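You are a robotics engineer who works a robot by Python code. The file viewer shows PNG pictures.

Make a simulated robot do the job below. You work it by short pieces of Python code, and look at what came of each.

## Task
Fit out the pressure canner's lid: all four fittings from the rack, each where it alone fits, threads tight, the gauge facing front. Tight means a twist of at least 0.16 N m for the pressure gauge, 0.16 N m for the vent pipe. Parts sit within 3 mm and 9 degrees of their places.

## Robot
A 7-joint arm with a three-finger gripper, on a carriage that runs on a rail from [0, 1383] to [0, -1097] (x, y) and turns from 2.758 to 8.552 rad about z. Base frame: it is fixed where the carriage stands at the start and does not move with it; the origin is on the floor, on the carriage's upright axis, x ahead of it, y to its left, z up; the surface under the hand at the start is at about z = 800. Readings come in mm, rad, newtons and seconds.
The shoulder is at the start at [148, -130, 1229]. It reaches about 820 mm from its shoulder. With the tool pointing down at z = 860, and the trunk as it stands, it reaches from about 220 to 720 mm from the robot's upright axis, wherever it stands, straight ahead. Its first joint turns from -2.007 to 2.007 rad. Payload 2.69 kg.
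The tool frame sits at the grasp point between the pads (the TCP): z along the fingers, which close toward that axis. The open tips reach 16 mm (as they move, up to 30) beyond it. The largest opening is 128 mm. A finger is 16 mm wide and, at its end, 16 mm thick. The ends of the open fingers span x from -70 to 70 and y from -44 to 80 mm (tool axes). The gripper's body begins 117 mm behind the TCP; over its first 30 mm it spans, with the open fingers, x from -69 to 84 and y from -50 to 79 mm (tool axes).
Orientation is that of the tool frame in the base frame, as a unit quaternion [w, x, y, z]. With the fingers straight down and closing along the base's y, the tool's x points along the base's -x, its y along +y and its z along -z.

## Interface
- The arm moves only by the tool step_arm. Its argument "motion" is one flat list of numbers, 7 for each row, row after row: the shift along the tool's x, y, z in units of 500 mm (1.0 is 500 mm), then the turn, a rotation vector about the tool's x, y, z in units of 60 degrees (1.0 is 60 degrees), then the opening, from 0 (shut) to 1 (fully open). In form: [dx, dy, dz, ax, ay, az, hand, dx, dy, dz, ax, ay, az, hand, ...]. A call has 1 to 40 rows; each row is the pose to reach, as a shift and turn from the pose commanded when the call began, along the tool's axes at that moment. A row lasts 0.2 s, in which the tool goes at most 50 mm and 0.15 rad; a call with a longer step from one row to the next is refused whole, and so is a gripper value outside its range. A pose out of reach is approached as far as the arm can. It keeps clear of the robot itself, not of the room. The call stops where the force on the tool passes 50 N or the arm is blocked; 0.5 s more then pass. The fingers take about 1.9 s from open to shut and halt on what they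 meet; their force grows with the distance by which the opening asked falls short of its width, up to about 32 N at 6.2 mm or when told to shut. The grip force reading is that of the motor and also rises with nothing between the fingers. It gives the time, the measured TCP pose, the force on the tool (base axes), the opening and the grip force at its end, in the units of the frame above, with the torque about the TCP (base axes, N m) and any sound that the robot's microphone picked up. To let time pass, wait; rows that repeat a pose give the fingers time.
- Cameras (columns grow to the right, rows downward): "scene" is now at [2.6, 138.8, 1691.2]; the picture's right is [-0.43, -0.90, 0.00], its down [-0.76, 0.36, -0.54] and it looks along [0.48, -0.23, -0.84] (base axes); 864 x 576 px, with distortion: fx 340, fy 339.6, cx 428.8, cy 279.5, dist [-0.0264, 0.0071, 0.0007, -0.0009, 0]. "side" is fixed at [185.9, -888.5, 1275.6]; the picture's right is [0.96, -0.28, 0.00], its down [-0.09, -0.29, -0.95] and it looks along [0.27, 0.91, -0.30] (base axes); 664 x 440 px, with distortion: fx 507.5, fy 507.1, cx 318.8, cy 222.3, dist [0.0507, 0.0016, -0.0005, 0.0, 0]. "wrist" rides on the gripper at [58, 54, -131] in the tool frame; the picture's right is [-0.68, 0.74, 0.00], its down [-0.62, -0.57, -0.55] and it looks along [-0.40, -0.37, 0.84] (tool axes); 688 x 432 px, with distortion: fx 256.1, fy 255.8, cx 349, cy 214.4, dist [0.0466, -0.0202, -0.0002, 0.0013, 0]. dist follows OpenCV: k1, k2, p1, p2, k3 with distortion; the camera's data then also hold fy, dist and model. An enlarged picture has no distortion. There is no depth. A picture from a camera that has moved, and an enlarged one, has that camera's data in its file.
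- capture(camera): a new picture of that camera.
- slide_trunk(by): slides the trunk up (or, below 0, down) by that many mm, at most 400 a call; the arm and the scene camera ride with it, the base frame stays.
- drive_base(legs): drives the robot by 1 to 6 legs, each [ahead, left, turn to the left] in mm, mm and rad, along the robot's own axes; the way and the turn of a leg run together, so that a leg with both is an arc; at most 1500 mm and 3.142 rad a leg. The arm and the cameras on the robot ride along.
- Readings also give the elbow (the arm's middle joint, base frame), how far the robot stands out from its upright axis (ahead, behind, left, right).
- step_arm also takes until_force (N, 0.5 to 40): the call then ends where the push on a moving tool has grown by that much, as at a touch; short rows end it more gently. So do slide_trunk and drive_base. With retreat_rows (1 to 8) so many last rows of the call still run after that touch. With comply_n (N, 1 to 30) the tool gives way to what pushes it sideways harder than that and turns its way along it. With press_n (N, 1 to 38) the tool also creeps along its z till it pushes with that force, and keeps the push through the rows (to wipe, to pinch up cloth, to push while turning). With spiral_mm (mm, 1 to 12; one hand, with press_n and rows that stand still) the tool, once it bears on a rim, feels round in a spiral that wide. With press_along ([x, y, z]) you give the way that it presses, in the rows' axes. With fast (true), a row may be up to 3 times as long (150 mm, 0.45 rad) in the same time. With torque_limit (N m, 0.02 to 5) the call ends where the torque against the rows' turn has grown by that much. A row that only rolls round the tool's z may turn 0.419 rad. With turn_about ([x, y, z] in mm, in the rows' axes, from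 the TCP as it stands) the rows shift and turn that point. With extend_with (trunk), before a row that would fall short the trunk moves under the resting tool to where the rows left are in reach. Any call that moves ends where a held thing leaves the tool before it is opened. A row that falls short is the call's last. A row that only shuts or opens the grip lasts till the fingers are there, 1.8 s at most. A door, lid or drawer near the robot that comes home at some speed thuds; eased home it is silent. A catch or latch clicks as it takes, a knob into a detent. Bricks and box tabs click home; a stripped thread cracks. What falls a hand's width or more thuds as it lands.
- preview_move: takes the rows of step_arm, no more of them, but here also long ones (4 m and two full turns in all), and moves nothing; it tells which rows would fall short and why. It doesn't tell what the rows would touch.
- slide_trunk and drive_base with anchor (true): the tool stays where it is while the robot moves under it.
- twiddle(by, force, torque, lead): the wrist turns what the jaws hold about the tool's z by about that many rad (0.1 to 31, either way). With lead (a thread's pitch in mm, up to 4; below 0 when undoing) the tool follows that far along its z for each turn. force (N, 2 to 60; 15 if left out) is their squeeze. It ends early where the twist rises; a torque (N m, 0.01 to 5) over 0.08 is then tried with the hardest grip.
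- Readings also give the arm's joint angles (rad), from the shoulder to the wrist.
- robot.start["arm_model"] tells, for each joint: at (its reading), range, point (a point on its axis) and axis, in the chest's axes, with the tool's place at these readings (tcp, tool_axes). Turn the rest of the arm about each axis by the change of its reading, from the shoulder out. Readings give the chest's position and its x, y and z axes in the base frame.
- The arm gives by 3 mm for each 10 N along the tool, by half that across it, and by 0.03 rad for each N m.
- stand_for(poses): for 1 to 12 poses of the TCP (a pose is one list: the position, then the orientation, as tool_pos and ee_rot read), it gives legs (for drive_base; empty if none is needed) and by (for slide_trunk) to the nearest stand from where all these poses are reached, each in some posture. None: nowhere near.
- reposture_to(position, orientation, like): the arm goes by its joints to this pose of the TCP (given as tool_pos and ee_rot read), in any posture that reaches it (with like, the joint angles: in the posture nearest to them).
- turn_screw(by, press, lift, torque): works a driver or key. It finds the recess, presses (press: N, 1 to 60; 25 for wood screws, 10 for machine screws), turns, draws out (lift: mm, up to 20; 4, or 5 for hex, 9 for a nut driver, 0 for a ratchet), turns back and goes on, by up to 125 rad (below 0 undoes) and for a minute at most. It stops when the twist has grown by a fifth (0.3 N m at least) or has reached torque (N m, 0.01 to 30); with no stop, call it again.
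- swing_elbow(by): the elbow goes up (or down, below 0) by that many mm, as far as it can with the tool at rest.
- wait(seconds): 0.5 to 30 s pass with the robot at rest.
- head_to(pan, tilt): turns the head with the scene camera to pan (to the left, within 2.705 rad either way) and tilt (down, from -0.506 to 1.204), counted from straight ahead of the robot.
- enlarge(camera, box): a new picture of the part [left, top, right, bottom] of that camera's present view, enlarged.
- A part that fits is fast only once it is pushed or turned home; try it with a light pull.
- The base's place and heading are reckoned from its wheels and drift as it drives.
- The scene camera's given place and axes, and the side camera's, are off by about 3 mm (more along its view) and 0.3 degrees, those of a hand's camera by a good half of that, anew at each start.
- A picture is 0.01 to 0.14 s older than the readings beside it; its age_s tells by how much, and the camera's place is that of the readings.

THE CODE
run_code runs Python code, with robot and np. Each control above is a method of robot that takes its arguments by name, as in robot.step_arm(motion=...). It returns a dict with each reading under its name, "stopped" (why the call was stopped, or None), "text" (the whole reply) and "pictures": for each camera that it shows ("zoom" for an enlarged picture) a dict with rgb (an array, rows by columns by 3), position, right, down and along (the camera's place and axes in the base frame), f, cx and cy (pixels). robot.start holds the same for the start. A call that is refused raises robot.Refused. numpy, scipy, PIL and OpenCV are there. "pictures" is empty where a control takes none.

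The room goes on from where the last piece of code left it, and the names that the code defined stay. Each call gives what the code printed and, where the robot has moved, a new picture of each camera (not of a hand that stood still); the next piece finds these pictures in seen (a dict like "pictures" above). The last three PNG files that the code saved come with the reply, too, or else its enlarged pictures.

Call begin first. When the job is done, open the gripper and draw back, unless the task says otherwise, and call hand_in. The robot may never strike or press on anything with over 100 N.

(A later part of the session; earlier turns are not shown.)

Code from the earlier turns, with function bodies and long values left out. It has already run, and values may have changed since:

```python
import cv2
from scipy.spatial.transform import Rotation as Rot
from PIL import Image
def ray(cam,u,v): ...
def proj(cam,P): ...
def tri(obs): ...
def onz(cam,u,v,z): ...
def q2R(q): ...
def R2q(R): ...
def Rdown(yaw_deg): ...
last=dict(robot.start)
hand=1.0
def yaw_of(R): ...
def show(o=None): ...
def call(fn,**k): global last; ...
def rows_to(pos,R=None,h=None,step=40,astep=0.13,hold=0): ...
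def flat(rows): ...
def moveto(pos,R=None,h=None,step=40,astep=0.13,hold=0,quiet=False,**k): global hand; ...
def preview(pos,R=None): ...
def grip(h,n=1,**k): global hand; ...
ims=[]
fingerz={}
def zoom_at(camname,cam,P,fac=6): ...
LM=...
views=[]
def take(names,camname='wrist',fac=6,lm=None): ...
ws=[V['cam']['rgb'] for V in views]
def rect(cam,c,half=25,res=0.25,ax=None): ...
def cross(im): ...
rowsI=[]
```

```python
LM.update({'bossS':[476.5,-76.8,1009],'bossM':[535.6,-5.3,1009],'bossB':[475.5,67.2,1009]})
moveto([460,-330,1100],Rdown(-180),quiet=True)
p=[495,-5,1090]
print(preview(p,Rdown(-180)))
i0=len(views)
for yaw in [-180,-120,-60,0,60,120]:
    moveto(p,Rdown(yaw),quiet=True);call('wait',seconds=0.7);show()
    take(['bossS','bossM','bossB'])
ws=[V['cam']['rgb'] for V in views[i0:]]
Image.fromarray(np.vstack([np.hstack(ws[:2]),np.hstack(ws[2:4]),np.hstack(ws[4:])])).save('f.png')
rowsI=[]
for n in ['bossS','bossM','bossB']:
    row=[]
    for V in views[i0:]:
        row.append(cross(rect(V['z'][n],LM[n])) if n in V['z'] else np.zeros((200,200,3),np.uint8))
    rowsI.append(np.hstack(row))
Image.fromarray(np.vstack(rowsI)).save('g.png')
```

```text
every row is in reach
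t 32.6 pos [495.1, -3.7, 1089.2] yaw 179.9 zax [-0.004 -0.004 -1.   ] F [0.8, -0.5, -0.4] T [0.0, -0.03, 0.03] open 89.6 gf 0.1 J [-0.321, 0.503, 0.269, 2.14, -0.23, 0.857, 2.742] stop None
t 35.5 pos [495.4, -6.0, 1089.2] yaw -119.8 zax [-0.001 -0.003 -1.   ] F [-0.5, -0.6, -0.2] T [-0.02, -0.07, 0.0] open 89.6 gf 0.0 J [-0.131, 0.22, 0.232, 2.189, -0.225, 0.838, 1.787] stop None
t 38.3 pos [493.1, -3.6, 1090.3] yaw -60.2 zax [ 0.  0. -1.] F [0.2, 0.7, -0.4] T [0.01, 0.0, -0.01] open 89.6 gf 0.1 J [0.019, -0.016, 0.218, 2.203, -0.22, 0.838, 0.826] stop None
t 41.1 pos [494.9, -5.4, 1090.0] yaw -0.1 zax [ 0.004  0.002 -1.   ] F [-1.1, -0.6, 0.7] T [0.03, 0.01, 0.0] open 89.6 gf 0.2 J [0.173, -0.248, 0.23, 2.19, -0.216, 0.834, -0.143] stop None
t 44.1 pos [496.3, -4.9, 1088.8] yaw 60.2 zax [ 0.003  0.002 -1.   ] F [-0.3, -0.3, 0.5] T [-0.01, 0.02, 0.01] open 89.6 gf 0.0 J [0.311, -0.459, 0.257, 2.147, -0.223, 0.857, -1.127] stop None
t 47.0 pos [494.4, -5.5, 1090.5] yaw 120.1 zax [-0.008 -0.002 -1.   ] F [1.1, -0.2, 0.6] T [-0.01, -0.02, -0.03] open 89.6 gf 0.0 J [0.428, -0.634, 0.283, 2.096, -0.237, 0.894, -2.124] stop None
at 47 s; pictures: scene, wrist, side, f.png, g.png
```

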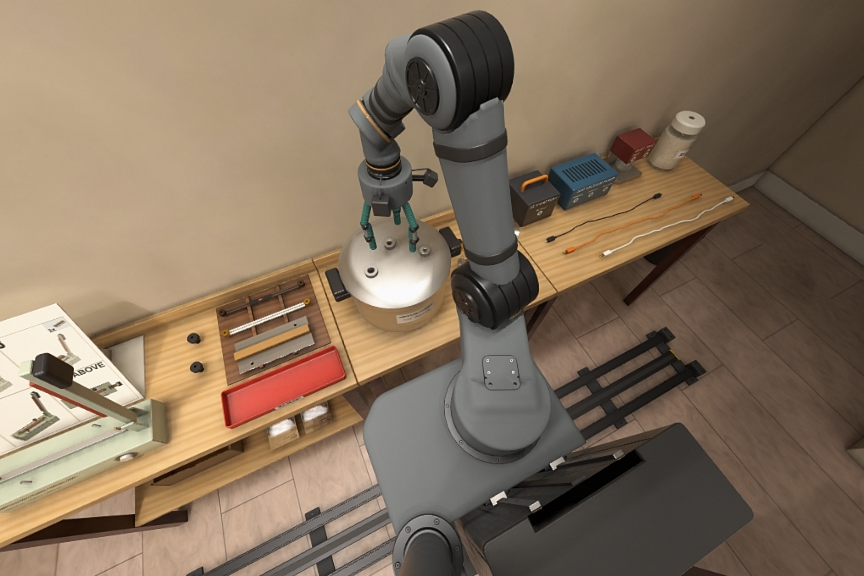

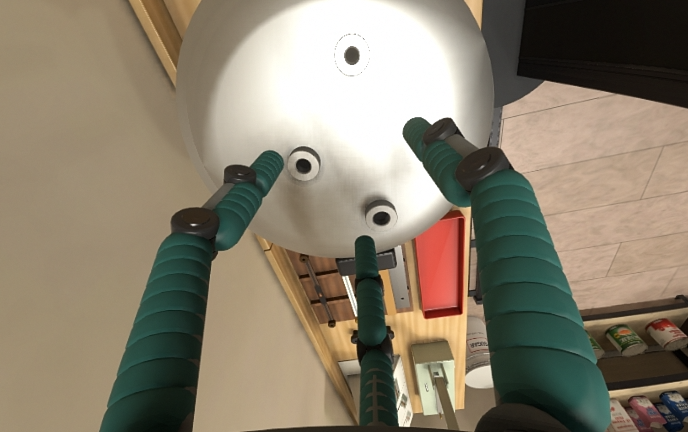

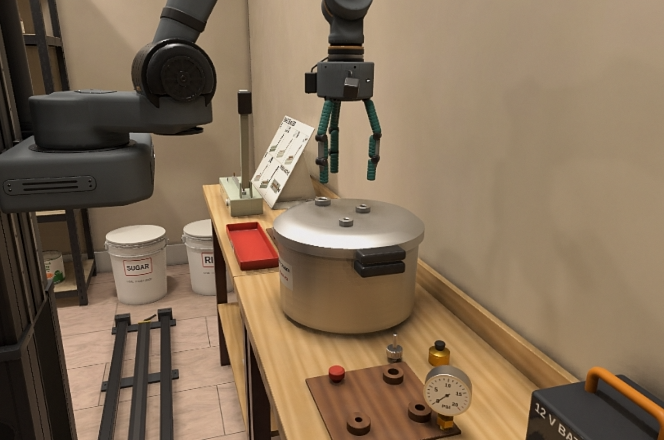

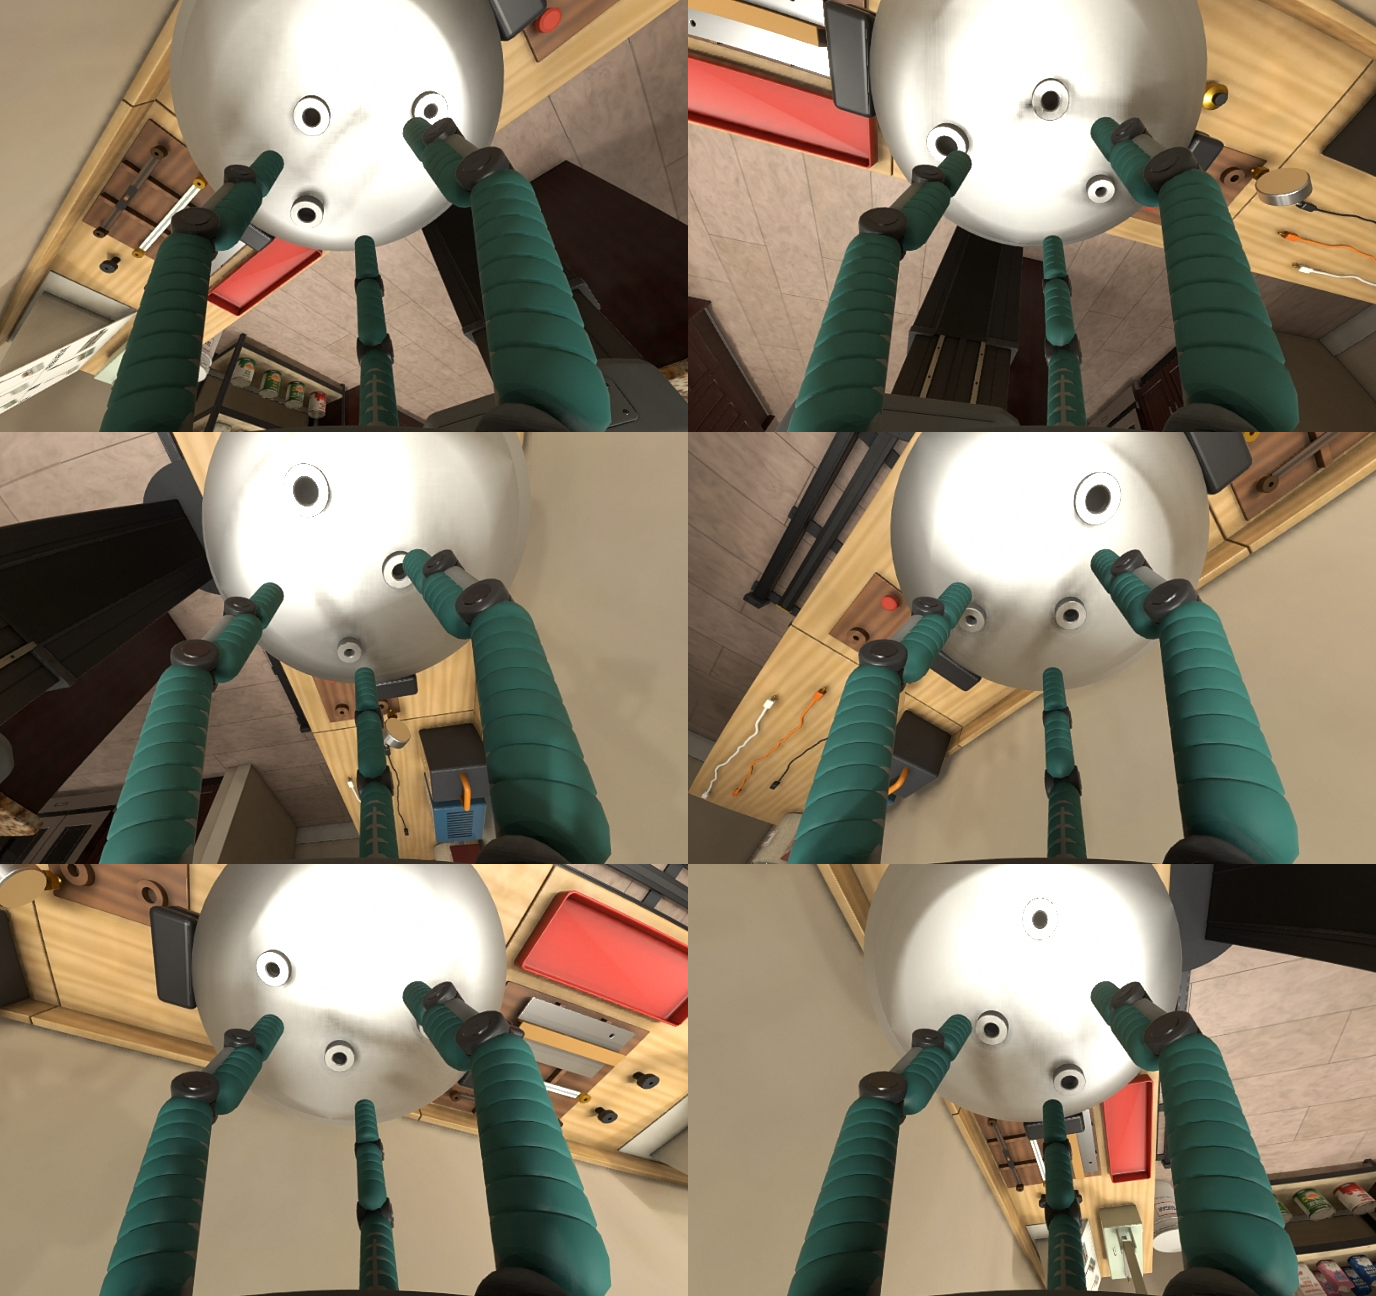

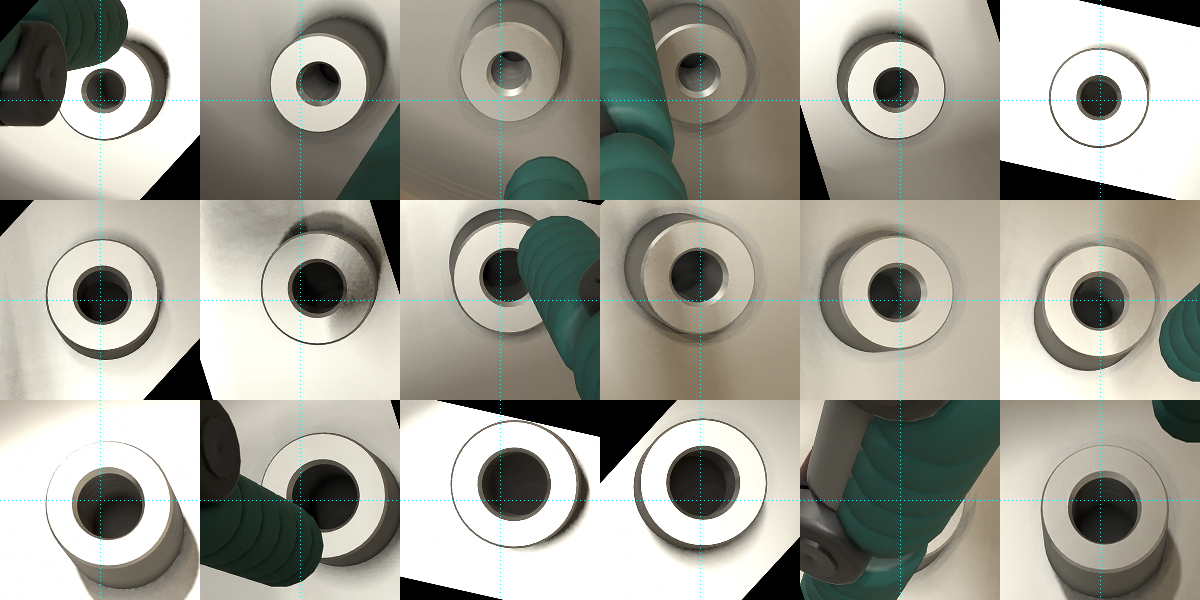

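```python
from scipy.optimize import least_squares
from scipy.ndimage import map_coordinates, gaussian_filter
def fitcirc(im,c0,r0,win=4,sign=0,it=3,arc=None):
    g=gaussian_filter(im.astype(float),(0.7,0.7,0))
    c=np.array(c0,float);r_=r0
    for k in range(it):
        th=np.linspace(0,2*np.pi,120,endpoint=False) if arc is None else np.radians(np.linspace(arc[0],arc[1],100))
        rr=np.arange(-win,win+.01,0.25)+r_
        X=c[0]+np.cos(th)[:,None]*rr;Y=c[1]+np.sin(th)[:,None]*rr
        pr=np.stack([map_coordinates(g[...,j],[Y,X],order=1,mode='nearest') for j in range(3)],-1)
        d=np.gradient(pr,axis=1)
        s=np.linalg.norm(d,axis=2) if sign==0 else sign*d.sum(2)
        i=s.argmax(1);w=s.max(1)
        px=X[np.arange(len(th)),i];py=Y[np.arange(len(th)),i]
        ok=(i>0)&(i<len(rr)-1)&(w>0.15*np.median(w))
        f=least_squares(lambda q:np.hypot(px[ok]-q[0],py[ok]-q[1])-q[2],[c[0],c[1],r_],loss='cauchy',f_scale=0.3)
        c=f.x[:2];r_=f.x[2];win=max(2,win*0.7)
    return c,r_,(np.abs(f.fun)<0.6).sum()/len(th)
def px2w(c,cen,half=25,res=0.25):
    return np.array(cen,float)+np.array([(c[0]+.5)*res-half,-((c[1]+.5)*res-half),0])
init={'ringB':(34,[(95,80),(88,92),(97,104),(101,81),(115,92),(113,101)]),
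'ringM':(27,[(96,72),(89,83),(98,96),(102,73),(116,85),(114,94)]),
'ringS':(20,[(93,71),(86,82),(96,95),(98,73),(113,84),(110,94)]),
'bossS':(22.5,[(103,90),(119,84),(109,73),(98,74),(95,90),(99,97)]),
'bossM':(29.5,[(102,95),(117,88),None,(99,77),(97,93),(100,100)]),
'bossB':(36,[(108,103),None,(114,84),(103,83),None,(105,107)])}
obs=[];tiles=[]
for n,(r0,cs) in init.items():
    off=0 if n.startswith('ring') else 6;row=[]
    for i,c0 in enumerate(cs):
        V=views[off+i];im=rect(V['z'][n],LM[n])
        if c0 is not None:
            c,r_,q=fitcirc(im,c0,r0,win=3,sign=1)
            print(n,i,c.round(1),round(r_/2,2),round(q,2))
            cv2.circle(im,(int(c[0]*16),int(c[1]*16)),int(r_*16),(0,255,0),1,cv2.LINE_AA,4)
            if q>0.4: obs.append((off+i,n,px2w(c,LM[n])))
        row.append(im)
    tiles.append(np.hstack(row))
Image.fromarray(np.vstack(tiles)).save('g.png')
for V in views[:3]+views[6:8]:
    c=V['cam'];print(V['R'].inv().apply(c['position']-V['pos']).round(2),V['R'].inv().apply(c['along']).round(4))
```

```text
ringB 0 [94.4 79.8] 16.89 0.73
ringB 1 [87.7 91.6] 16.86 1.0
ringB 2 [ 96.5 104. ] 16.86 1.0
ringB 3 [100.7  80.4] 16.94 1.0
ringB 4 [114.6  92.2] 16.92 1.0
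ringB 5 [112.4 101.1] 16.94 1.0
ringM 0 [95.2 71.8] 13.37 1.0
ringM 1 [88.4 83.2] 13.38 1.0
ringM 2 [97.9 95.6] 13.39 0.99
ringM 3 [101.5  73. ] 13.4 1.0
ringM 4 [115.1  84.8] 13.4 1.0
ringM 5 [113.3  93.9] 13.42 0.86
ringS 0 [92.8 71.1] 9.87 1.0
ringS 1 [85.9 81.9] 9.9 0.99
ringS 2 [95.1 95.1] 9.88 1.0
ringS 3 [97.8 72.7] 9.89 0.99
ringS 4 [112.4  83.6] 9.88 1.0
ringS 5 [110.2  93.3] 9.88 1.0
bossS 0 [103.3  90.4] 11.26 1.0
bossS 1 [118.   83.5] 11.28 0.99
bossS 2 [108.5  73.2] 11.33 0.79
bossS 3 [97.5 74.8] 11.43 0.57
bossS 4 [95.5 89.5] 11.43 1.0
bossS 5 [98.5 97.3] 11.36 1.0
bossM 0 [101.9  94.7] 14.81 1.0
bossM 1 [116.8  87.9] 14.84 0.93
bossM 3 [98.5 77. ] 14.93 0.72
bossM 4 [97.  92.1] 14.91 0.92
bossM 5 [ 99.3 100.5] 14.9 1.0
bossB 0 [107.9 103. ] 18.23 1.0
bossB 2 [113.8  83.8] 18.38 1.0
bossB 3 [102.8  82.2] 18.5 1.0
bossB 5 [104.3 107.1] 18.38 1.0
[  58.4   54.3 -130.7] [-0.4042 -0.3705  0.8363]
[  57.53   53.94 -129.97] [-0.4037 -0.3696  0.8369]
[  57.84   52.76 -130.75] [-0.4032 -0.3692  0.8373]
[  56.59   53.   -128.32] [-0.4062 -0.3695  0.8357]
[  58.84   52.83 -129.62] [-0.4062 -0.3684  0.8361]
at 47 s; pictures: g.png
```

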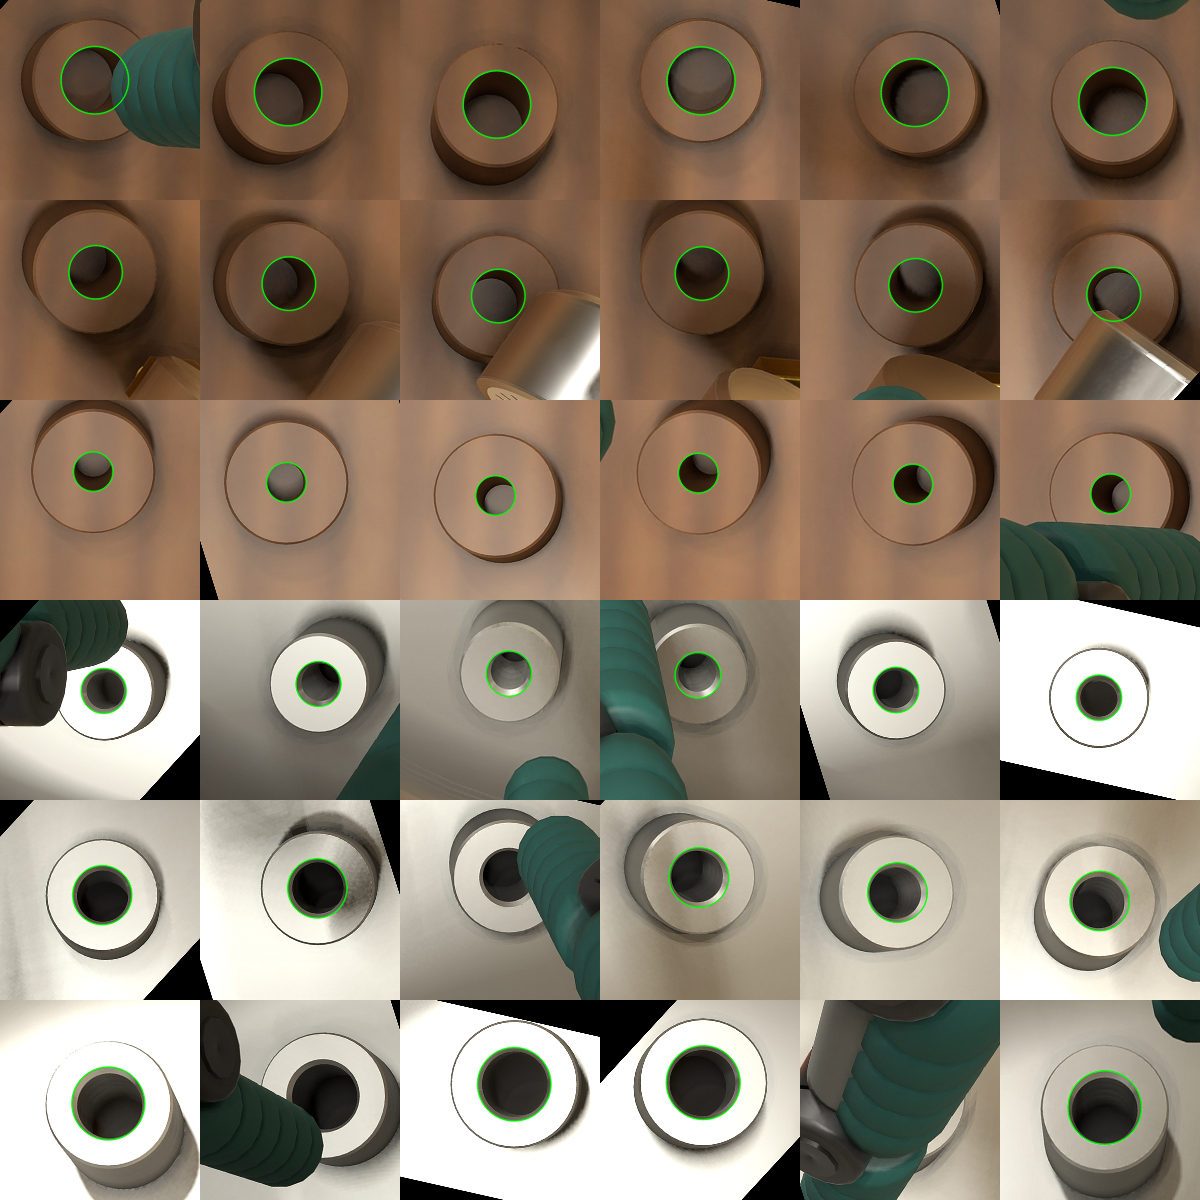

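```python
def corr(cam,x):
    c=dict(cam);M=np.array([cam['right'],cam['down'],cam['along']]).T
    c['position']=np.array(cam['position'])+M@x[:3]
    M2=M@Rot.from_rotvec(np.array(x[3:6])*1e-3).as_matrix()
    c['right'],c['down'],c['along']=M2.T
    return c
names=list(init)
O=[(views[i]['z'][n],n,proj(views[i]['z'][n],P)[0],i) for i,n,P in obs]
def res(x):
    out=[]
    for cam,n,uv,i in O:
        k=names.index(n);P=x[6+3*k:9+3*k]
        c=corr(cam,x[:6]);d=np.dot(P-c['position'],c['along'])
        out+=list((proj(c,P)[0]-uv)*d/c['f'])
    out+=list(x[:3]/2*0.3)+list(x[3:6]/4*0.3)
    return np.array(out)
x0=np.r_[np.zeros(6),np.concatenate([LM[n] for n in names])]
f=least_squares(res,x0)
print(f.x[:6].round(2))
for k,n in enumerate(names): print(n,f.x[6+3*k:9+3*k].round(2))
for j,(cam,n,uv,i) in enumerate(O): print(n,i,f.fun[2*j:2*j+2].round(2))
o=robot.capture(camera='wrist');print(o.keys());print(o['text'])
for i in range(4):
    call('wait',seconds=0.5);show()
    c=robot.capture(camera='wrist')['pictures']['wrist'];R=q2R(last['ee_rot']);print(R.inv().apply(c['position']-last['tool_pos']).round(2),c['position'],c['along'])
```

```text
[-1.31  5.8   1.15 -9.45  2.61  2.3 ]
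ringB [ 485.2  -276.68  844.49]
ringM [ 485.01 -356.31  844.32]
ringS [ 402.65 -355.97  844.65]
bossS [ 478.46  -68.93 1025.22]
bossM [ 533.98   -2.79 1025.82]
bossB [ 478.49   64.19 1025.24]
ringB 0 [-0.48  0.21]
ringB 1 [-0.5 -0.2]
ringB 2 [ 0.07 -0.05]
ringB 3 [ 1.15 -0.54]
ringB 4 [-0.76  0.03]
ringB 5 [0.63 0.57]
ringM 0 [-0.54  0.16]
ringM 1 [-0.68 -0.06]
ringM 2 [ 0.07 -0.02]
ringM 3 [ 1.13 -0.62]
ringM 4 [-0.64 -0.13]
ringM 5 [0.52 0.7 ]
ringS 0 [-0.69  0.27]
ringS 1 [-0.68 -0.18]
ringS 2 [0.26 0.18]
ringS 3 [ 1.14 -0.68]
ringS 4 [-0.69 -0.19]
ringS 5 [0.29 0.63]
bossS 6 [ 0.25 -1.65]
bossS 7 [-0.24  0.8 ]
bossS 8 [0.17 0.22]
bossS 9 [-0.08  0.21]
bossS 10 [ 0.99 -0.34]
bossS 11 [0.28 0.72]
bossM 6 [-0.8  -1.63]
bossM 7 [-0.04  0.96]
bossM 9 [-0.49  0.5 ]
bossM 10 [ 1.   -0.51]
bossM 11 [0.31 0.71]
bossB 6 [-0.87 -0.71]
bossB 8 [-0.38  0.2 ]
bossB 9 [-0.39  0.19]
bossB 11 [0.67 0.37]
dict_keys(['stopped', 'text', 'taken', 'pictures'])
taken
t 47.5 pos [494.4, -5.5, 1090.6] yaw 120.1 zax [-0.008 -0.002 -1.   ] F [0.0, 0.1, 0.4] T [-0.02, -0.01, 0.0] open 89.6 gf 0.2 J [0.428, -0.634, 0.283, 2.096, -0.237, 0.895, -2.124] stop None
[  58.     54.05 -131.19] [ 477.8  -82.5 1222.1] [ 0.1151  0.5324 -0.8386]
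t 48.0 pos [494.4, -5.5, 1090.6] yaw 120.1 zax [-0.008 -0.002 -1.   ] F [-0.1, 0.5, 0.0] T [0.02, -0.01, 0.02] open 89.6 gf 0.0 J [0.429, -0.634, 0.283, 2.096, -0.237, 0.895, -2.124] stop None
[  58.09   54.1  -131.19] [ 477.8  -82.6 1222.1] [ 0.1151  0.5324 -0.8386]
t 48.5 pos [494.4, -5.5, 1090.6] yaw 120.1 zax [-0.008 -0.002 -1.   ] F [0.2, 0.5, 0.4] T [-0.02, 0.01, -0.02] open 89.6 gf 0.0 J [0.428, -0.634, 0.283, 2.096, -0.237, 0.895, -2.124] stop None
[  58.09   54.1  -131.19] [ 477.8  -82.6 1222.1] [ 0.1151  0.5324 -0.8386]
t 49.0 pos [494.4, -5.5, 1090.6] yaw 120.1 zax [-0.008 -0.002 -1.   ] F [-0.2, 0.3, -0.5] T [0.0, 0.0, 0.02] open 89.6 gf 0.1 J [0.428, -0.634, 0.283, 2.096, -0.237, 0.895, -2.124] stop None
[  58.     54.05 -131.19] [ 477.8  -82.5 1222.1] [ 0.1151  0.5324 -0.8386]
at 49 s; pictures: scene, wrist, side
```

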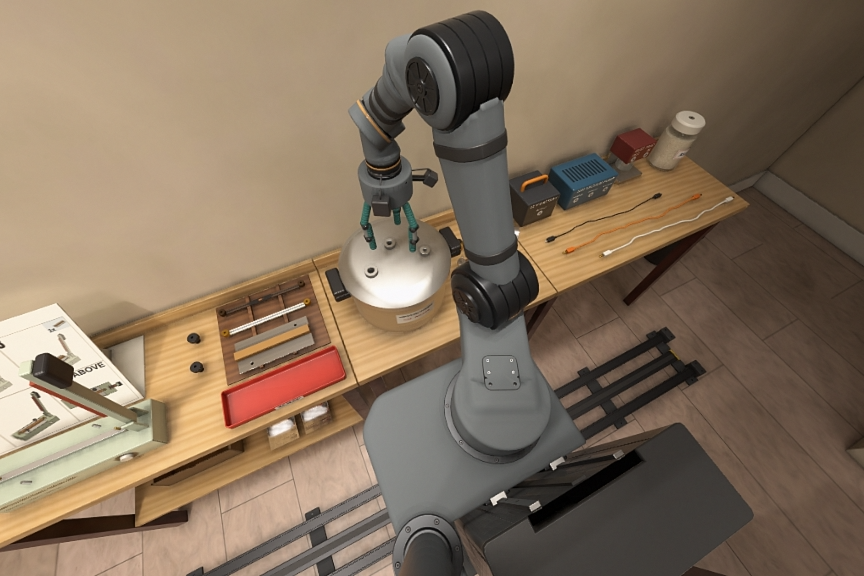

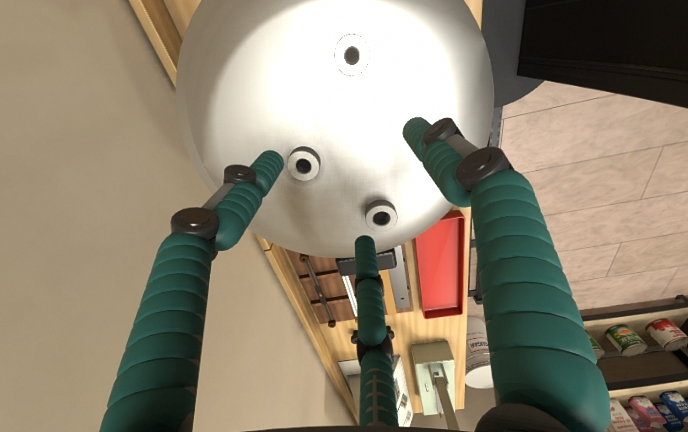

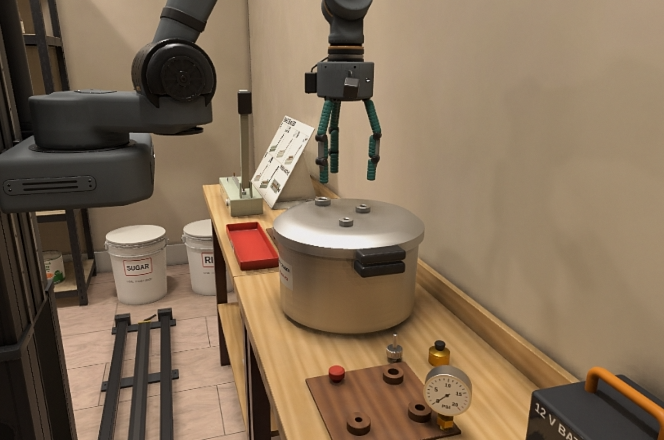

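```python
AM=robot.start['arm_model']
def fk(o):
    q=np.array(o['joint angles']);T=np.eye(4)
    for i in range(7):
        a=np.array(AM['axis'][i]);a=a/np.linalg.norm(a);p=np.array(AM['point'][i])
        Ri=Rot.from_rotvec(a*(q[i]-AM['at'][i])).as_matrix()
        Ti=np.eye(4);Ti[:3,:3]=Ri;Ti[:3,3]=p-Ri@p;T=T@Ti
    p=T[:3,:3]@np.array(AM['tcp'])+T[:3,3];R=T[:3,:3]@np.array(AM['tool_axes']).T
    C=np.array(o['chest axes']).T
    return C@p+np.array(o['chest position']),Rot.from_matrix(C@R)
class St: pass
S=St();S.p=np.array(last['tool_pos'],float);S.R=q2R(last['ee_rot']);S.n=1
log=[]
def resync():
    S.p=np.array(last['tool_pos'],float);S.R=q2R(last['ee_rot']);S.n=1
def rows_to(pos,R=None,h=None,step=40,astep=0.13,hold=0):
    h=hand if h is None else h
    d=S.R.inv().apply(np.array(pos,float)-S.p)
    rv=np.zeros(3) if R is None else (S.R.inv()*R).as_rotvec()
    n=max(1,int(np.ceil(np.linalg.norm(d)/step)),int(np.ceil(np.linalg.norm(rv)/astep)))
    rows=[list(d*(i/n)/500)+list(rv*(i/n)/np.radians(60))+[h] for i in range(1,n+1)]
    return rows+[rows[-1]]*hold
def moveto(pos,R=None,h=None,step=40,astep=0.13,hold=1,quiet=False,learn=True,**k):
    global hand
    rows=rows_to(pos,R,h,step,astep,hold)
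    assert len(rows)<=40,len(rows)
    if h is not None: hand=h
    o=call('step_arm',motion=flat(rows),**k)
    if o['stopped']:
        resync();print(o['text'])
    else:
        S.p=np.array(pos,float);S.R=R if R is not None else S.R
        e=np.array(o['tool_pos'])-S.p;er=(q2R(o['ee_rot'])*S.R.inv()).as_rotvec()
        pf,Rf=fk(o)
        log.append((S.p.copy(),S.R,dict((a,b) for a,b in o.items() if a!='pictures')))
        if not quiet: print('  err',e.round(1),(er*1e3).round(0),'fk-cmd',(pf-S.p).round(1),((Rf*S.R.inv()).as_rotvec()*1e3).round(0))
        if learn:
            S.n=min(S.n+1,8);S.p=S.p+e/S.n;S.R=Rot.from_rotvec(er/S.n)*S.R
    if not quiet: show(o)
    return o
i1=len(views)
for p,yaw in [([430,-80,1075],120),([560,-60,1075],120),([500,-120,1160],90),([420,60,1075],30),([560,60,1075],-30),([480,-20,1200],0),([480,-160,1150],0)]:
    moveto(p,Rdown(yaw));call('wait',seconds=0.5)
    take(['bossS','bossM','bossB','ringB','ringM','ringS'])
ws=[V['cam']['rgb'] for V in views[i1:]]
Image.fromarray(np.vstack([np.hstack(ws[:2]),np.hstack(ws[2:4]),np.hstack(ws[4:6])])).save('f.png')
```

```text
err [ 1.4 -1.  -1.4] [ 2. -1.  3.] fk-cmd [ 0.6 -0.1 -0.7] [ 1. -1.  1.]
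t 50.2 pos [431.4, -81.0, 1073.6] yaw 120.2 zax [ 0.001  0.002 -1.   ] F [-0.3, -0.6, 0.3] T [-0.05, 0.03, -0.03] open 89.6 gf 0.1 J [0.618, -0.661, 0.166, 2.379, -0.176, 0.691, -2.232] stop None
  err [-1.4 -0.3  0.9] [ 2. -1. -0.] fk-cmd [-1.  -0.3  1.1] [-0. -0.  1.]
t 52.1 pos [558.6, -60.3, 1075.9] yaw 120.0 zax [ 0.001  0.002 -1.   ] F [-0.1, -0.7, 0.1] T [-0.03, -0.05, -0.03] open 89.6 gf 0.0 J [0.485, -0.522, 0.487, 1.824, -0.258, 0.97, -2.316] stop None
  err [-1.4  1.8  1.3] [-6.  0. -6.] fk-cmd [-2.5  1.9  1.2] [-4.  2. -4.]
t 54.2 pos [498.6, -118.2, 1161.3] yaw 89.7 zax [-0.    -0.006 -1.   ] F [-0.1, 0.4, 0.2] T [-0.02, 0.02, -0.03] open 89.6 gf 0.0 J [0.552, -0.435, 0.185, 1.901, -0.349, 1.243, -2.025] stop None
  err [ 0.9  0.8 -1. ] [-4. -1. -4.] fk-cmd [-1.2  1.3 -0.2] [-4. -1. -1.]
t 57.2 pos [420.9, 60.8, 1074.0] yaw 29.8 zax [ 0.001 -0.004 -1.   ] F [0.4, -0.3, -0.3] T [0.04, -0.04, -0.02] open 89.6 gf 0.2 J [0.028, -0.344, 0.084, 2.494, -0.176, 0.654, -0.368] stop None
  err [ 0.4  0.7 -0.4] [ 2.  1. -2.] fk-cmd [-0.5  1.5 -0.3] [-1.  0. -3.]
t 60.1 pos [560.4, 60.7, 1074.6] yaw -30.1 zax [-0.001  0.002 -1.   ] F [0.3, -0.1, 0.6] T [0.01, -0.03, -0.01] open 89.6 gf 0.1 J [-0.08, -0.059, 0.452, 1.895, -0.246, 0.927, 0.421] stop None
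  err [ 0.8 -0.7  0.7] [ 2. -4.  0.] fk-cmd [ 1.1 -0.8  0.4] [ 4. -2.  2.]
t 62.2 pos [480.8, -20.7, 1200.7] yaw -0.0 zax [ 0.004  0.002 -1.   ] F [0.3, 0.1, 0.1] T [-0.04, 0.04, 0.0] open 89.6 gf 0.0 J [0.162, -0.173, 0.002, 1.955, -0.393, 1.398, -0.391] stop None
  err [0.2 3.1 1.8] [ 0. -2.  0.] fk-cmd [-0.   5.3  1.6] [ 2. -1.  2.]
t 64.0 pos [480.2, -156.9, 1151.8] yaw 0.0 zax [ 0.002  0.    -1.   ] F [-0.9, 0.0, -0.2] T [-0.05, 0.0, 0.03] open 89.6 gf 0.1 J [0.422, -0.096, 0.15, 1.995, -0.316, 1.169, -0.649] stop None
at 65 s; pictures: scene, wrist, side, f.png
```

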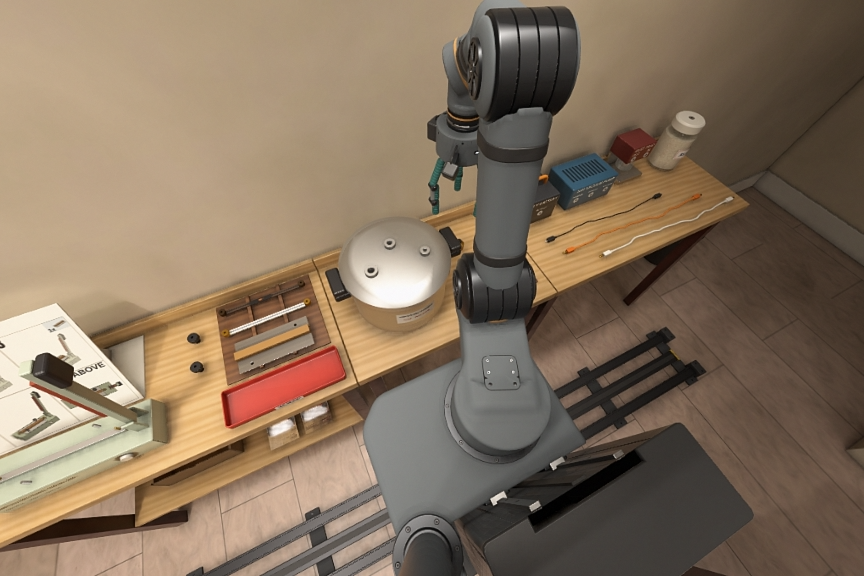

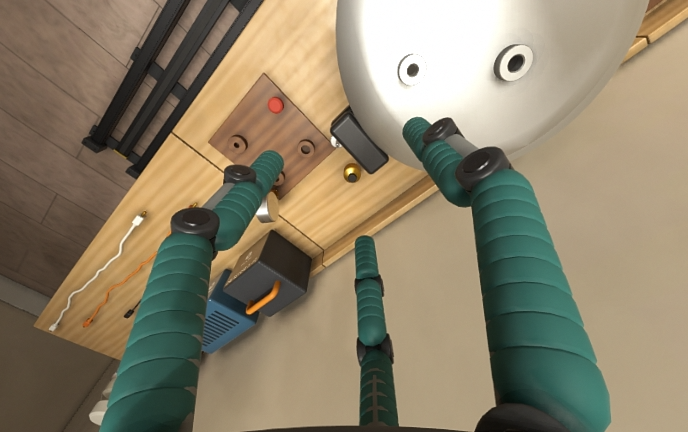

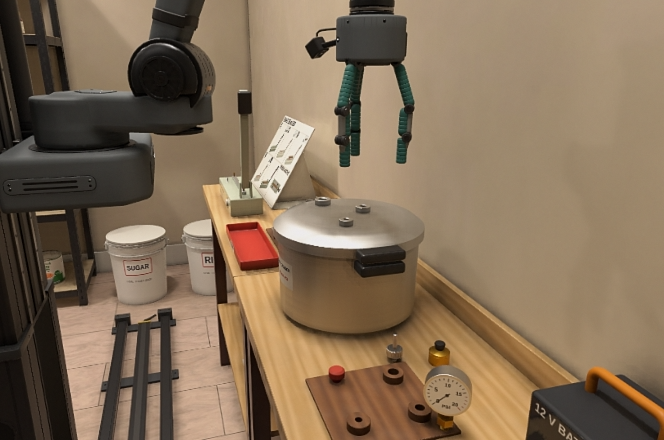

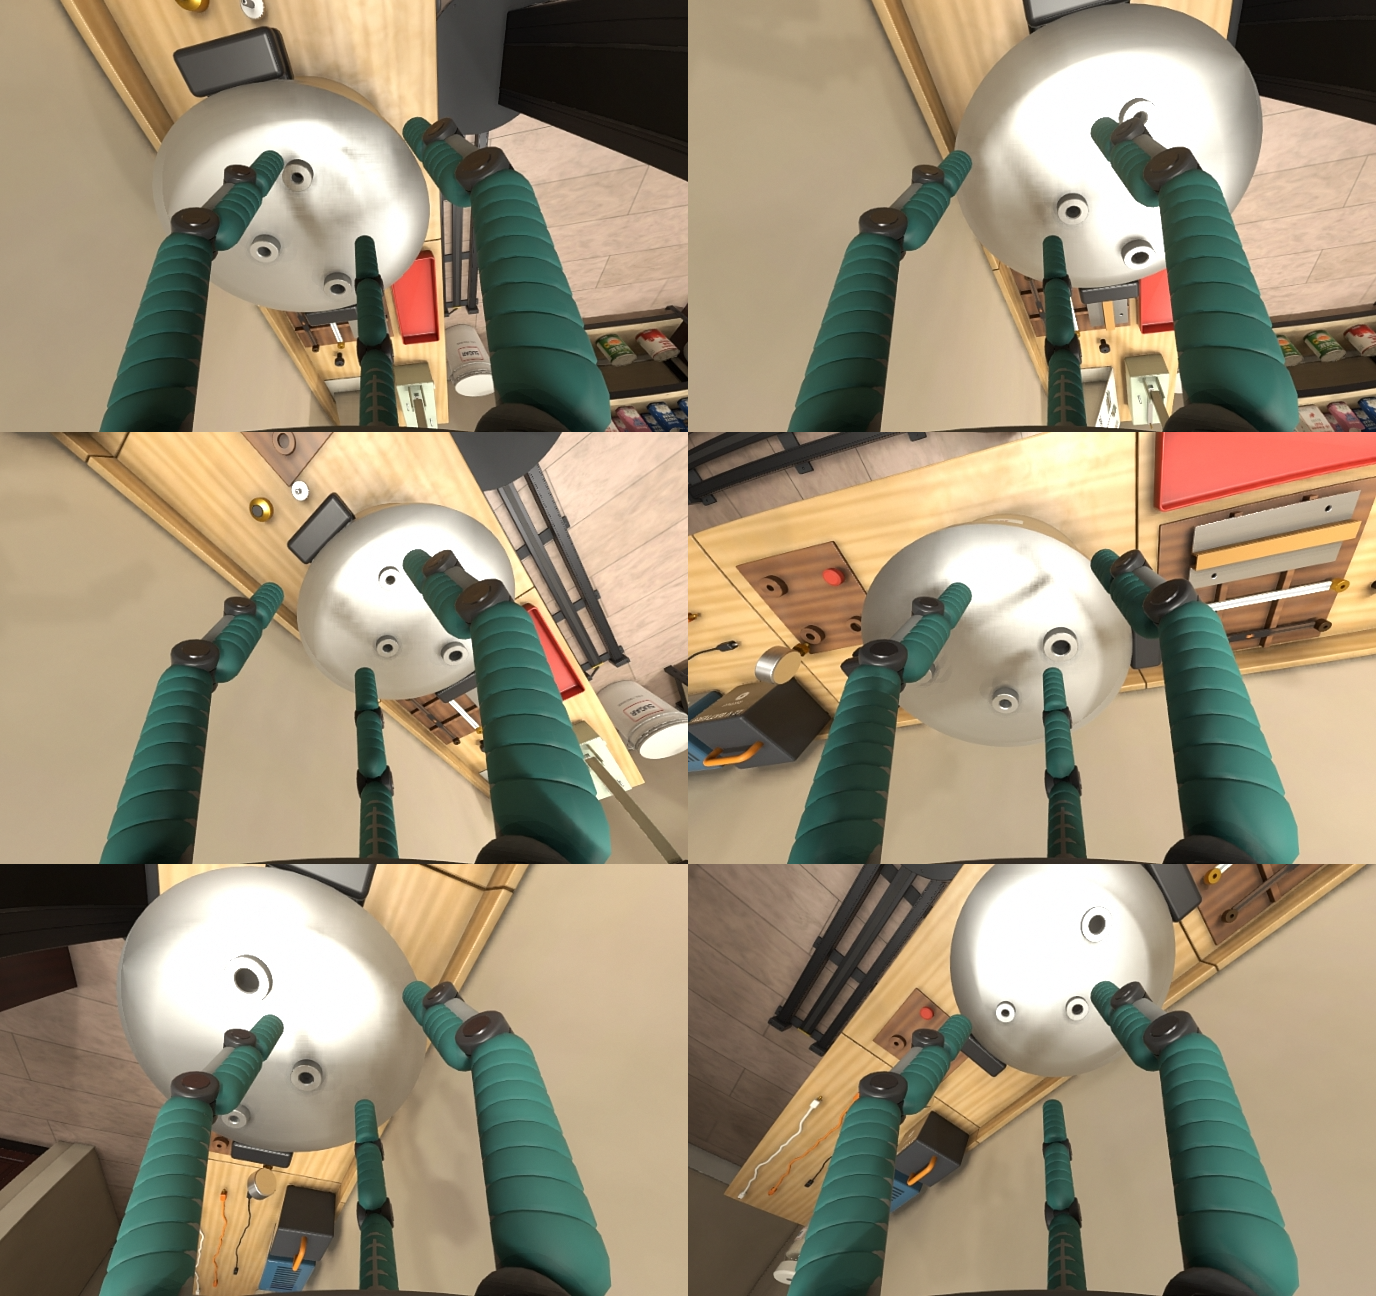

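```python
RAD={'ringB':33.8,'ringM':26.8,'ringS':19.8,'bossS':22.7,'bossM':29.7,'bossB':36.7}
def autocirc(im,r0,search=32,sign=1):
    g=gaussian_filter(im.astype(float).sum(2),0.8)
    gy,gx=np.gradient(g);n=im.shape[0]
    th=np.linspace(0,2*np.pi,48,endpoint=False)
    cs=np.arange(n//2-search,n//2+search+1)
    CX,CY=np.meshgrid(cs,cs)
    X=CX[...,None]+r0*np.cos(th);Y=CY[...,None]+r0*np.sin(th)
    s=sign*(map_coordinates(gx,[Y,X],order=1)*np.cos(th)+map_coordinates(gy,[Y,X],order=1)*np.sin(th))
    s=np.tanh(s/15).sum(2)
    j=np.unravel_index(s.argmax(),s.shape)
    return fitcirc(im,(CX[j],CY[j]),r0,win=2.5,sign=sign)
Vside=take(names,'side');Vscene=take(names,'scene')
tiles=[];obs2=[]
for n in names:
    row=[]
    for i in range(i1,len(views)):
        V=views[i]
        if n not in V['z']: row.append(np.zeros((200,200,3),np.uint8));continue
        im=rect(V['z'][n],LM[n])
        try:
            c,r_,q=autocirc(im,RAD[n])
            good=q>0.5 and abs(r_-RAD[n])<1.5
            cv2.circle(im,(int(c[0]*16),int(c[1]*16)),int(r_*16),(0,255,0) if good else (255,0,0),1,cv2.LINE_AA,4)
            if good: obs2.append((i,n,px2w(c,LM[n])))
        except Exception as e: pass
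        row.append(im)
    tiles.append(np.hstack(row))
Image.fromarray(np.vstack(tiles)).save('g.png')
print([(i,n) for i,n,P in obs2])
```

```text
[(14, 'ringB'), (15, 'ringB'), (18, 'ringB'), (19, 'ringB'), (19, 'ringM'), (19, 'ringS'), (12, 'bossS'), (13, 'bossS'), (14, 'bossS'), (16, 'bossS'), (17, 'bossS'), (18, 'bossS'), (20, 'bossS'), (12, 'bossM'), (13, 'bossM'), (14, 'bossM'), (15, 'bossM'), (16, 'bossM'), (17, 'bossM'), (18, 'bossM'), (20, 'bossM'), (12, 'bossB'), (13, 'bossB'), (14, 'bossB'), (15, 'bossB'), (16, 'bossB'), (17, 'bossB'), (20, 'bossB')]
at 65 s; pictures: g.png
```

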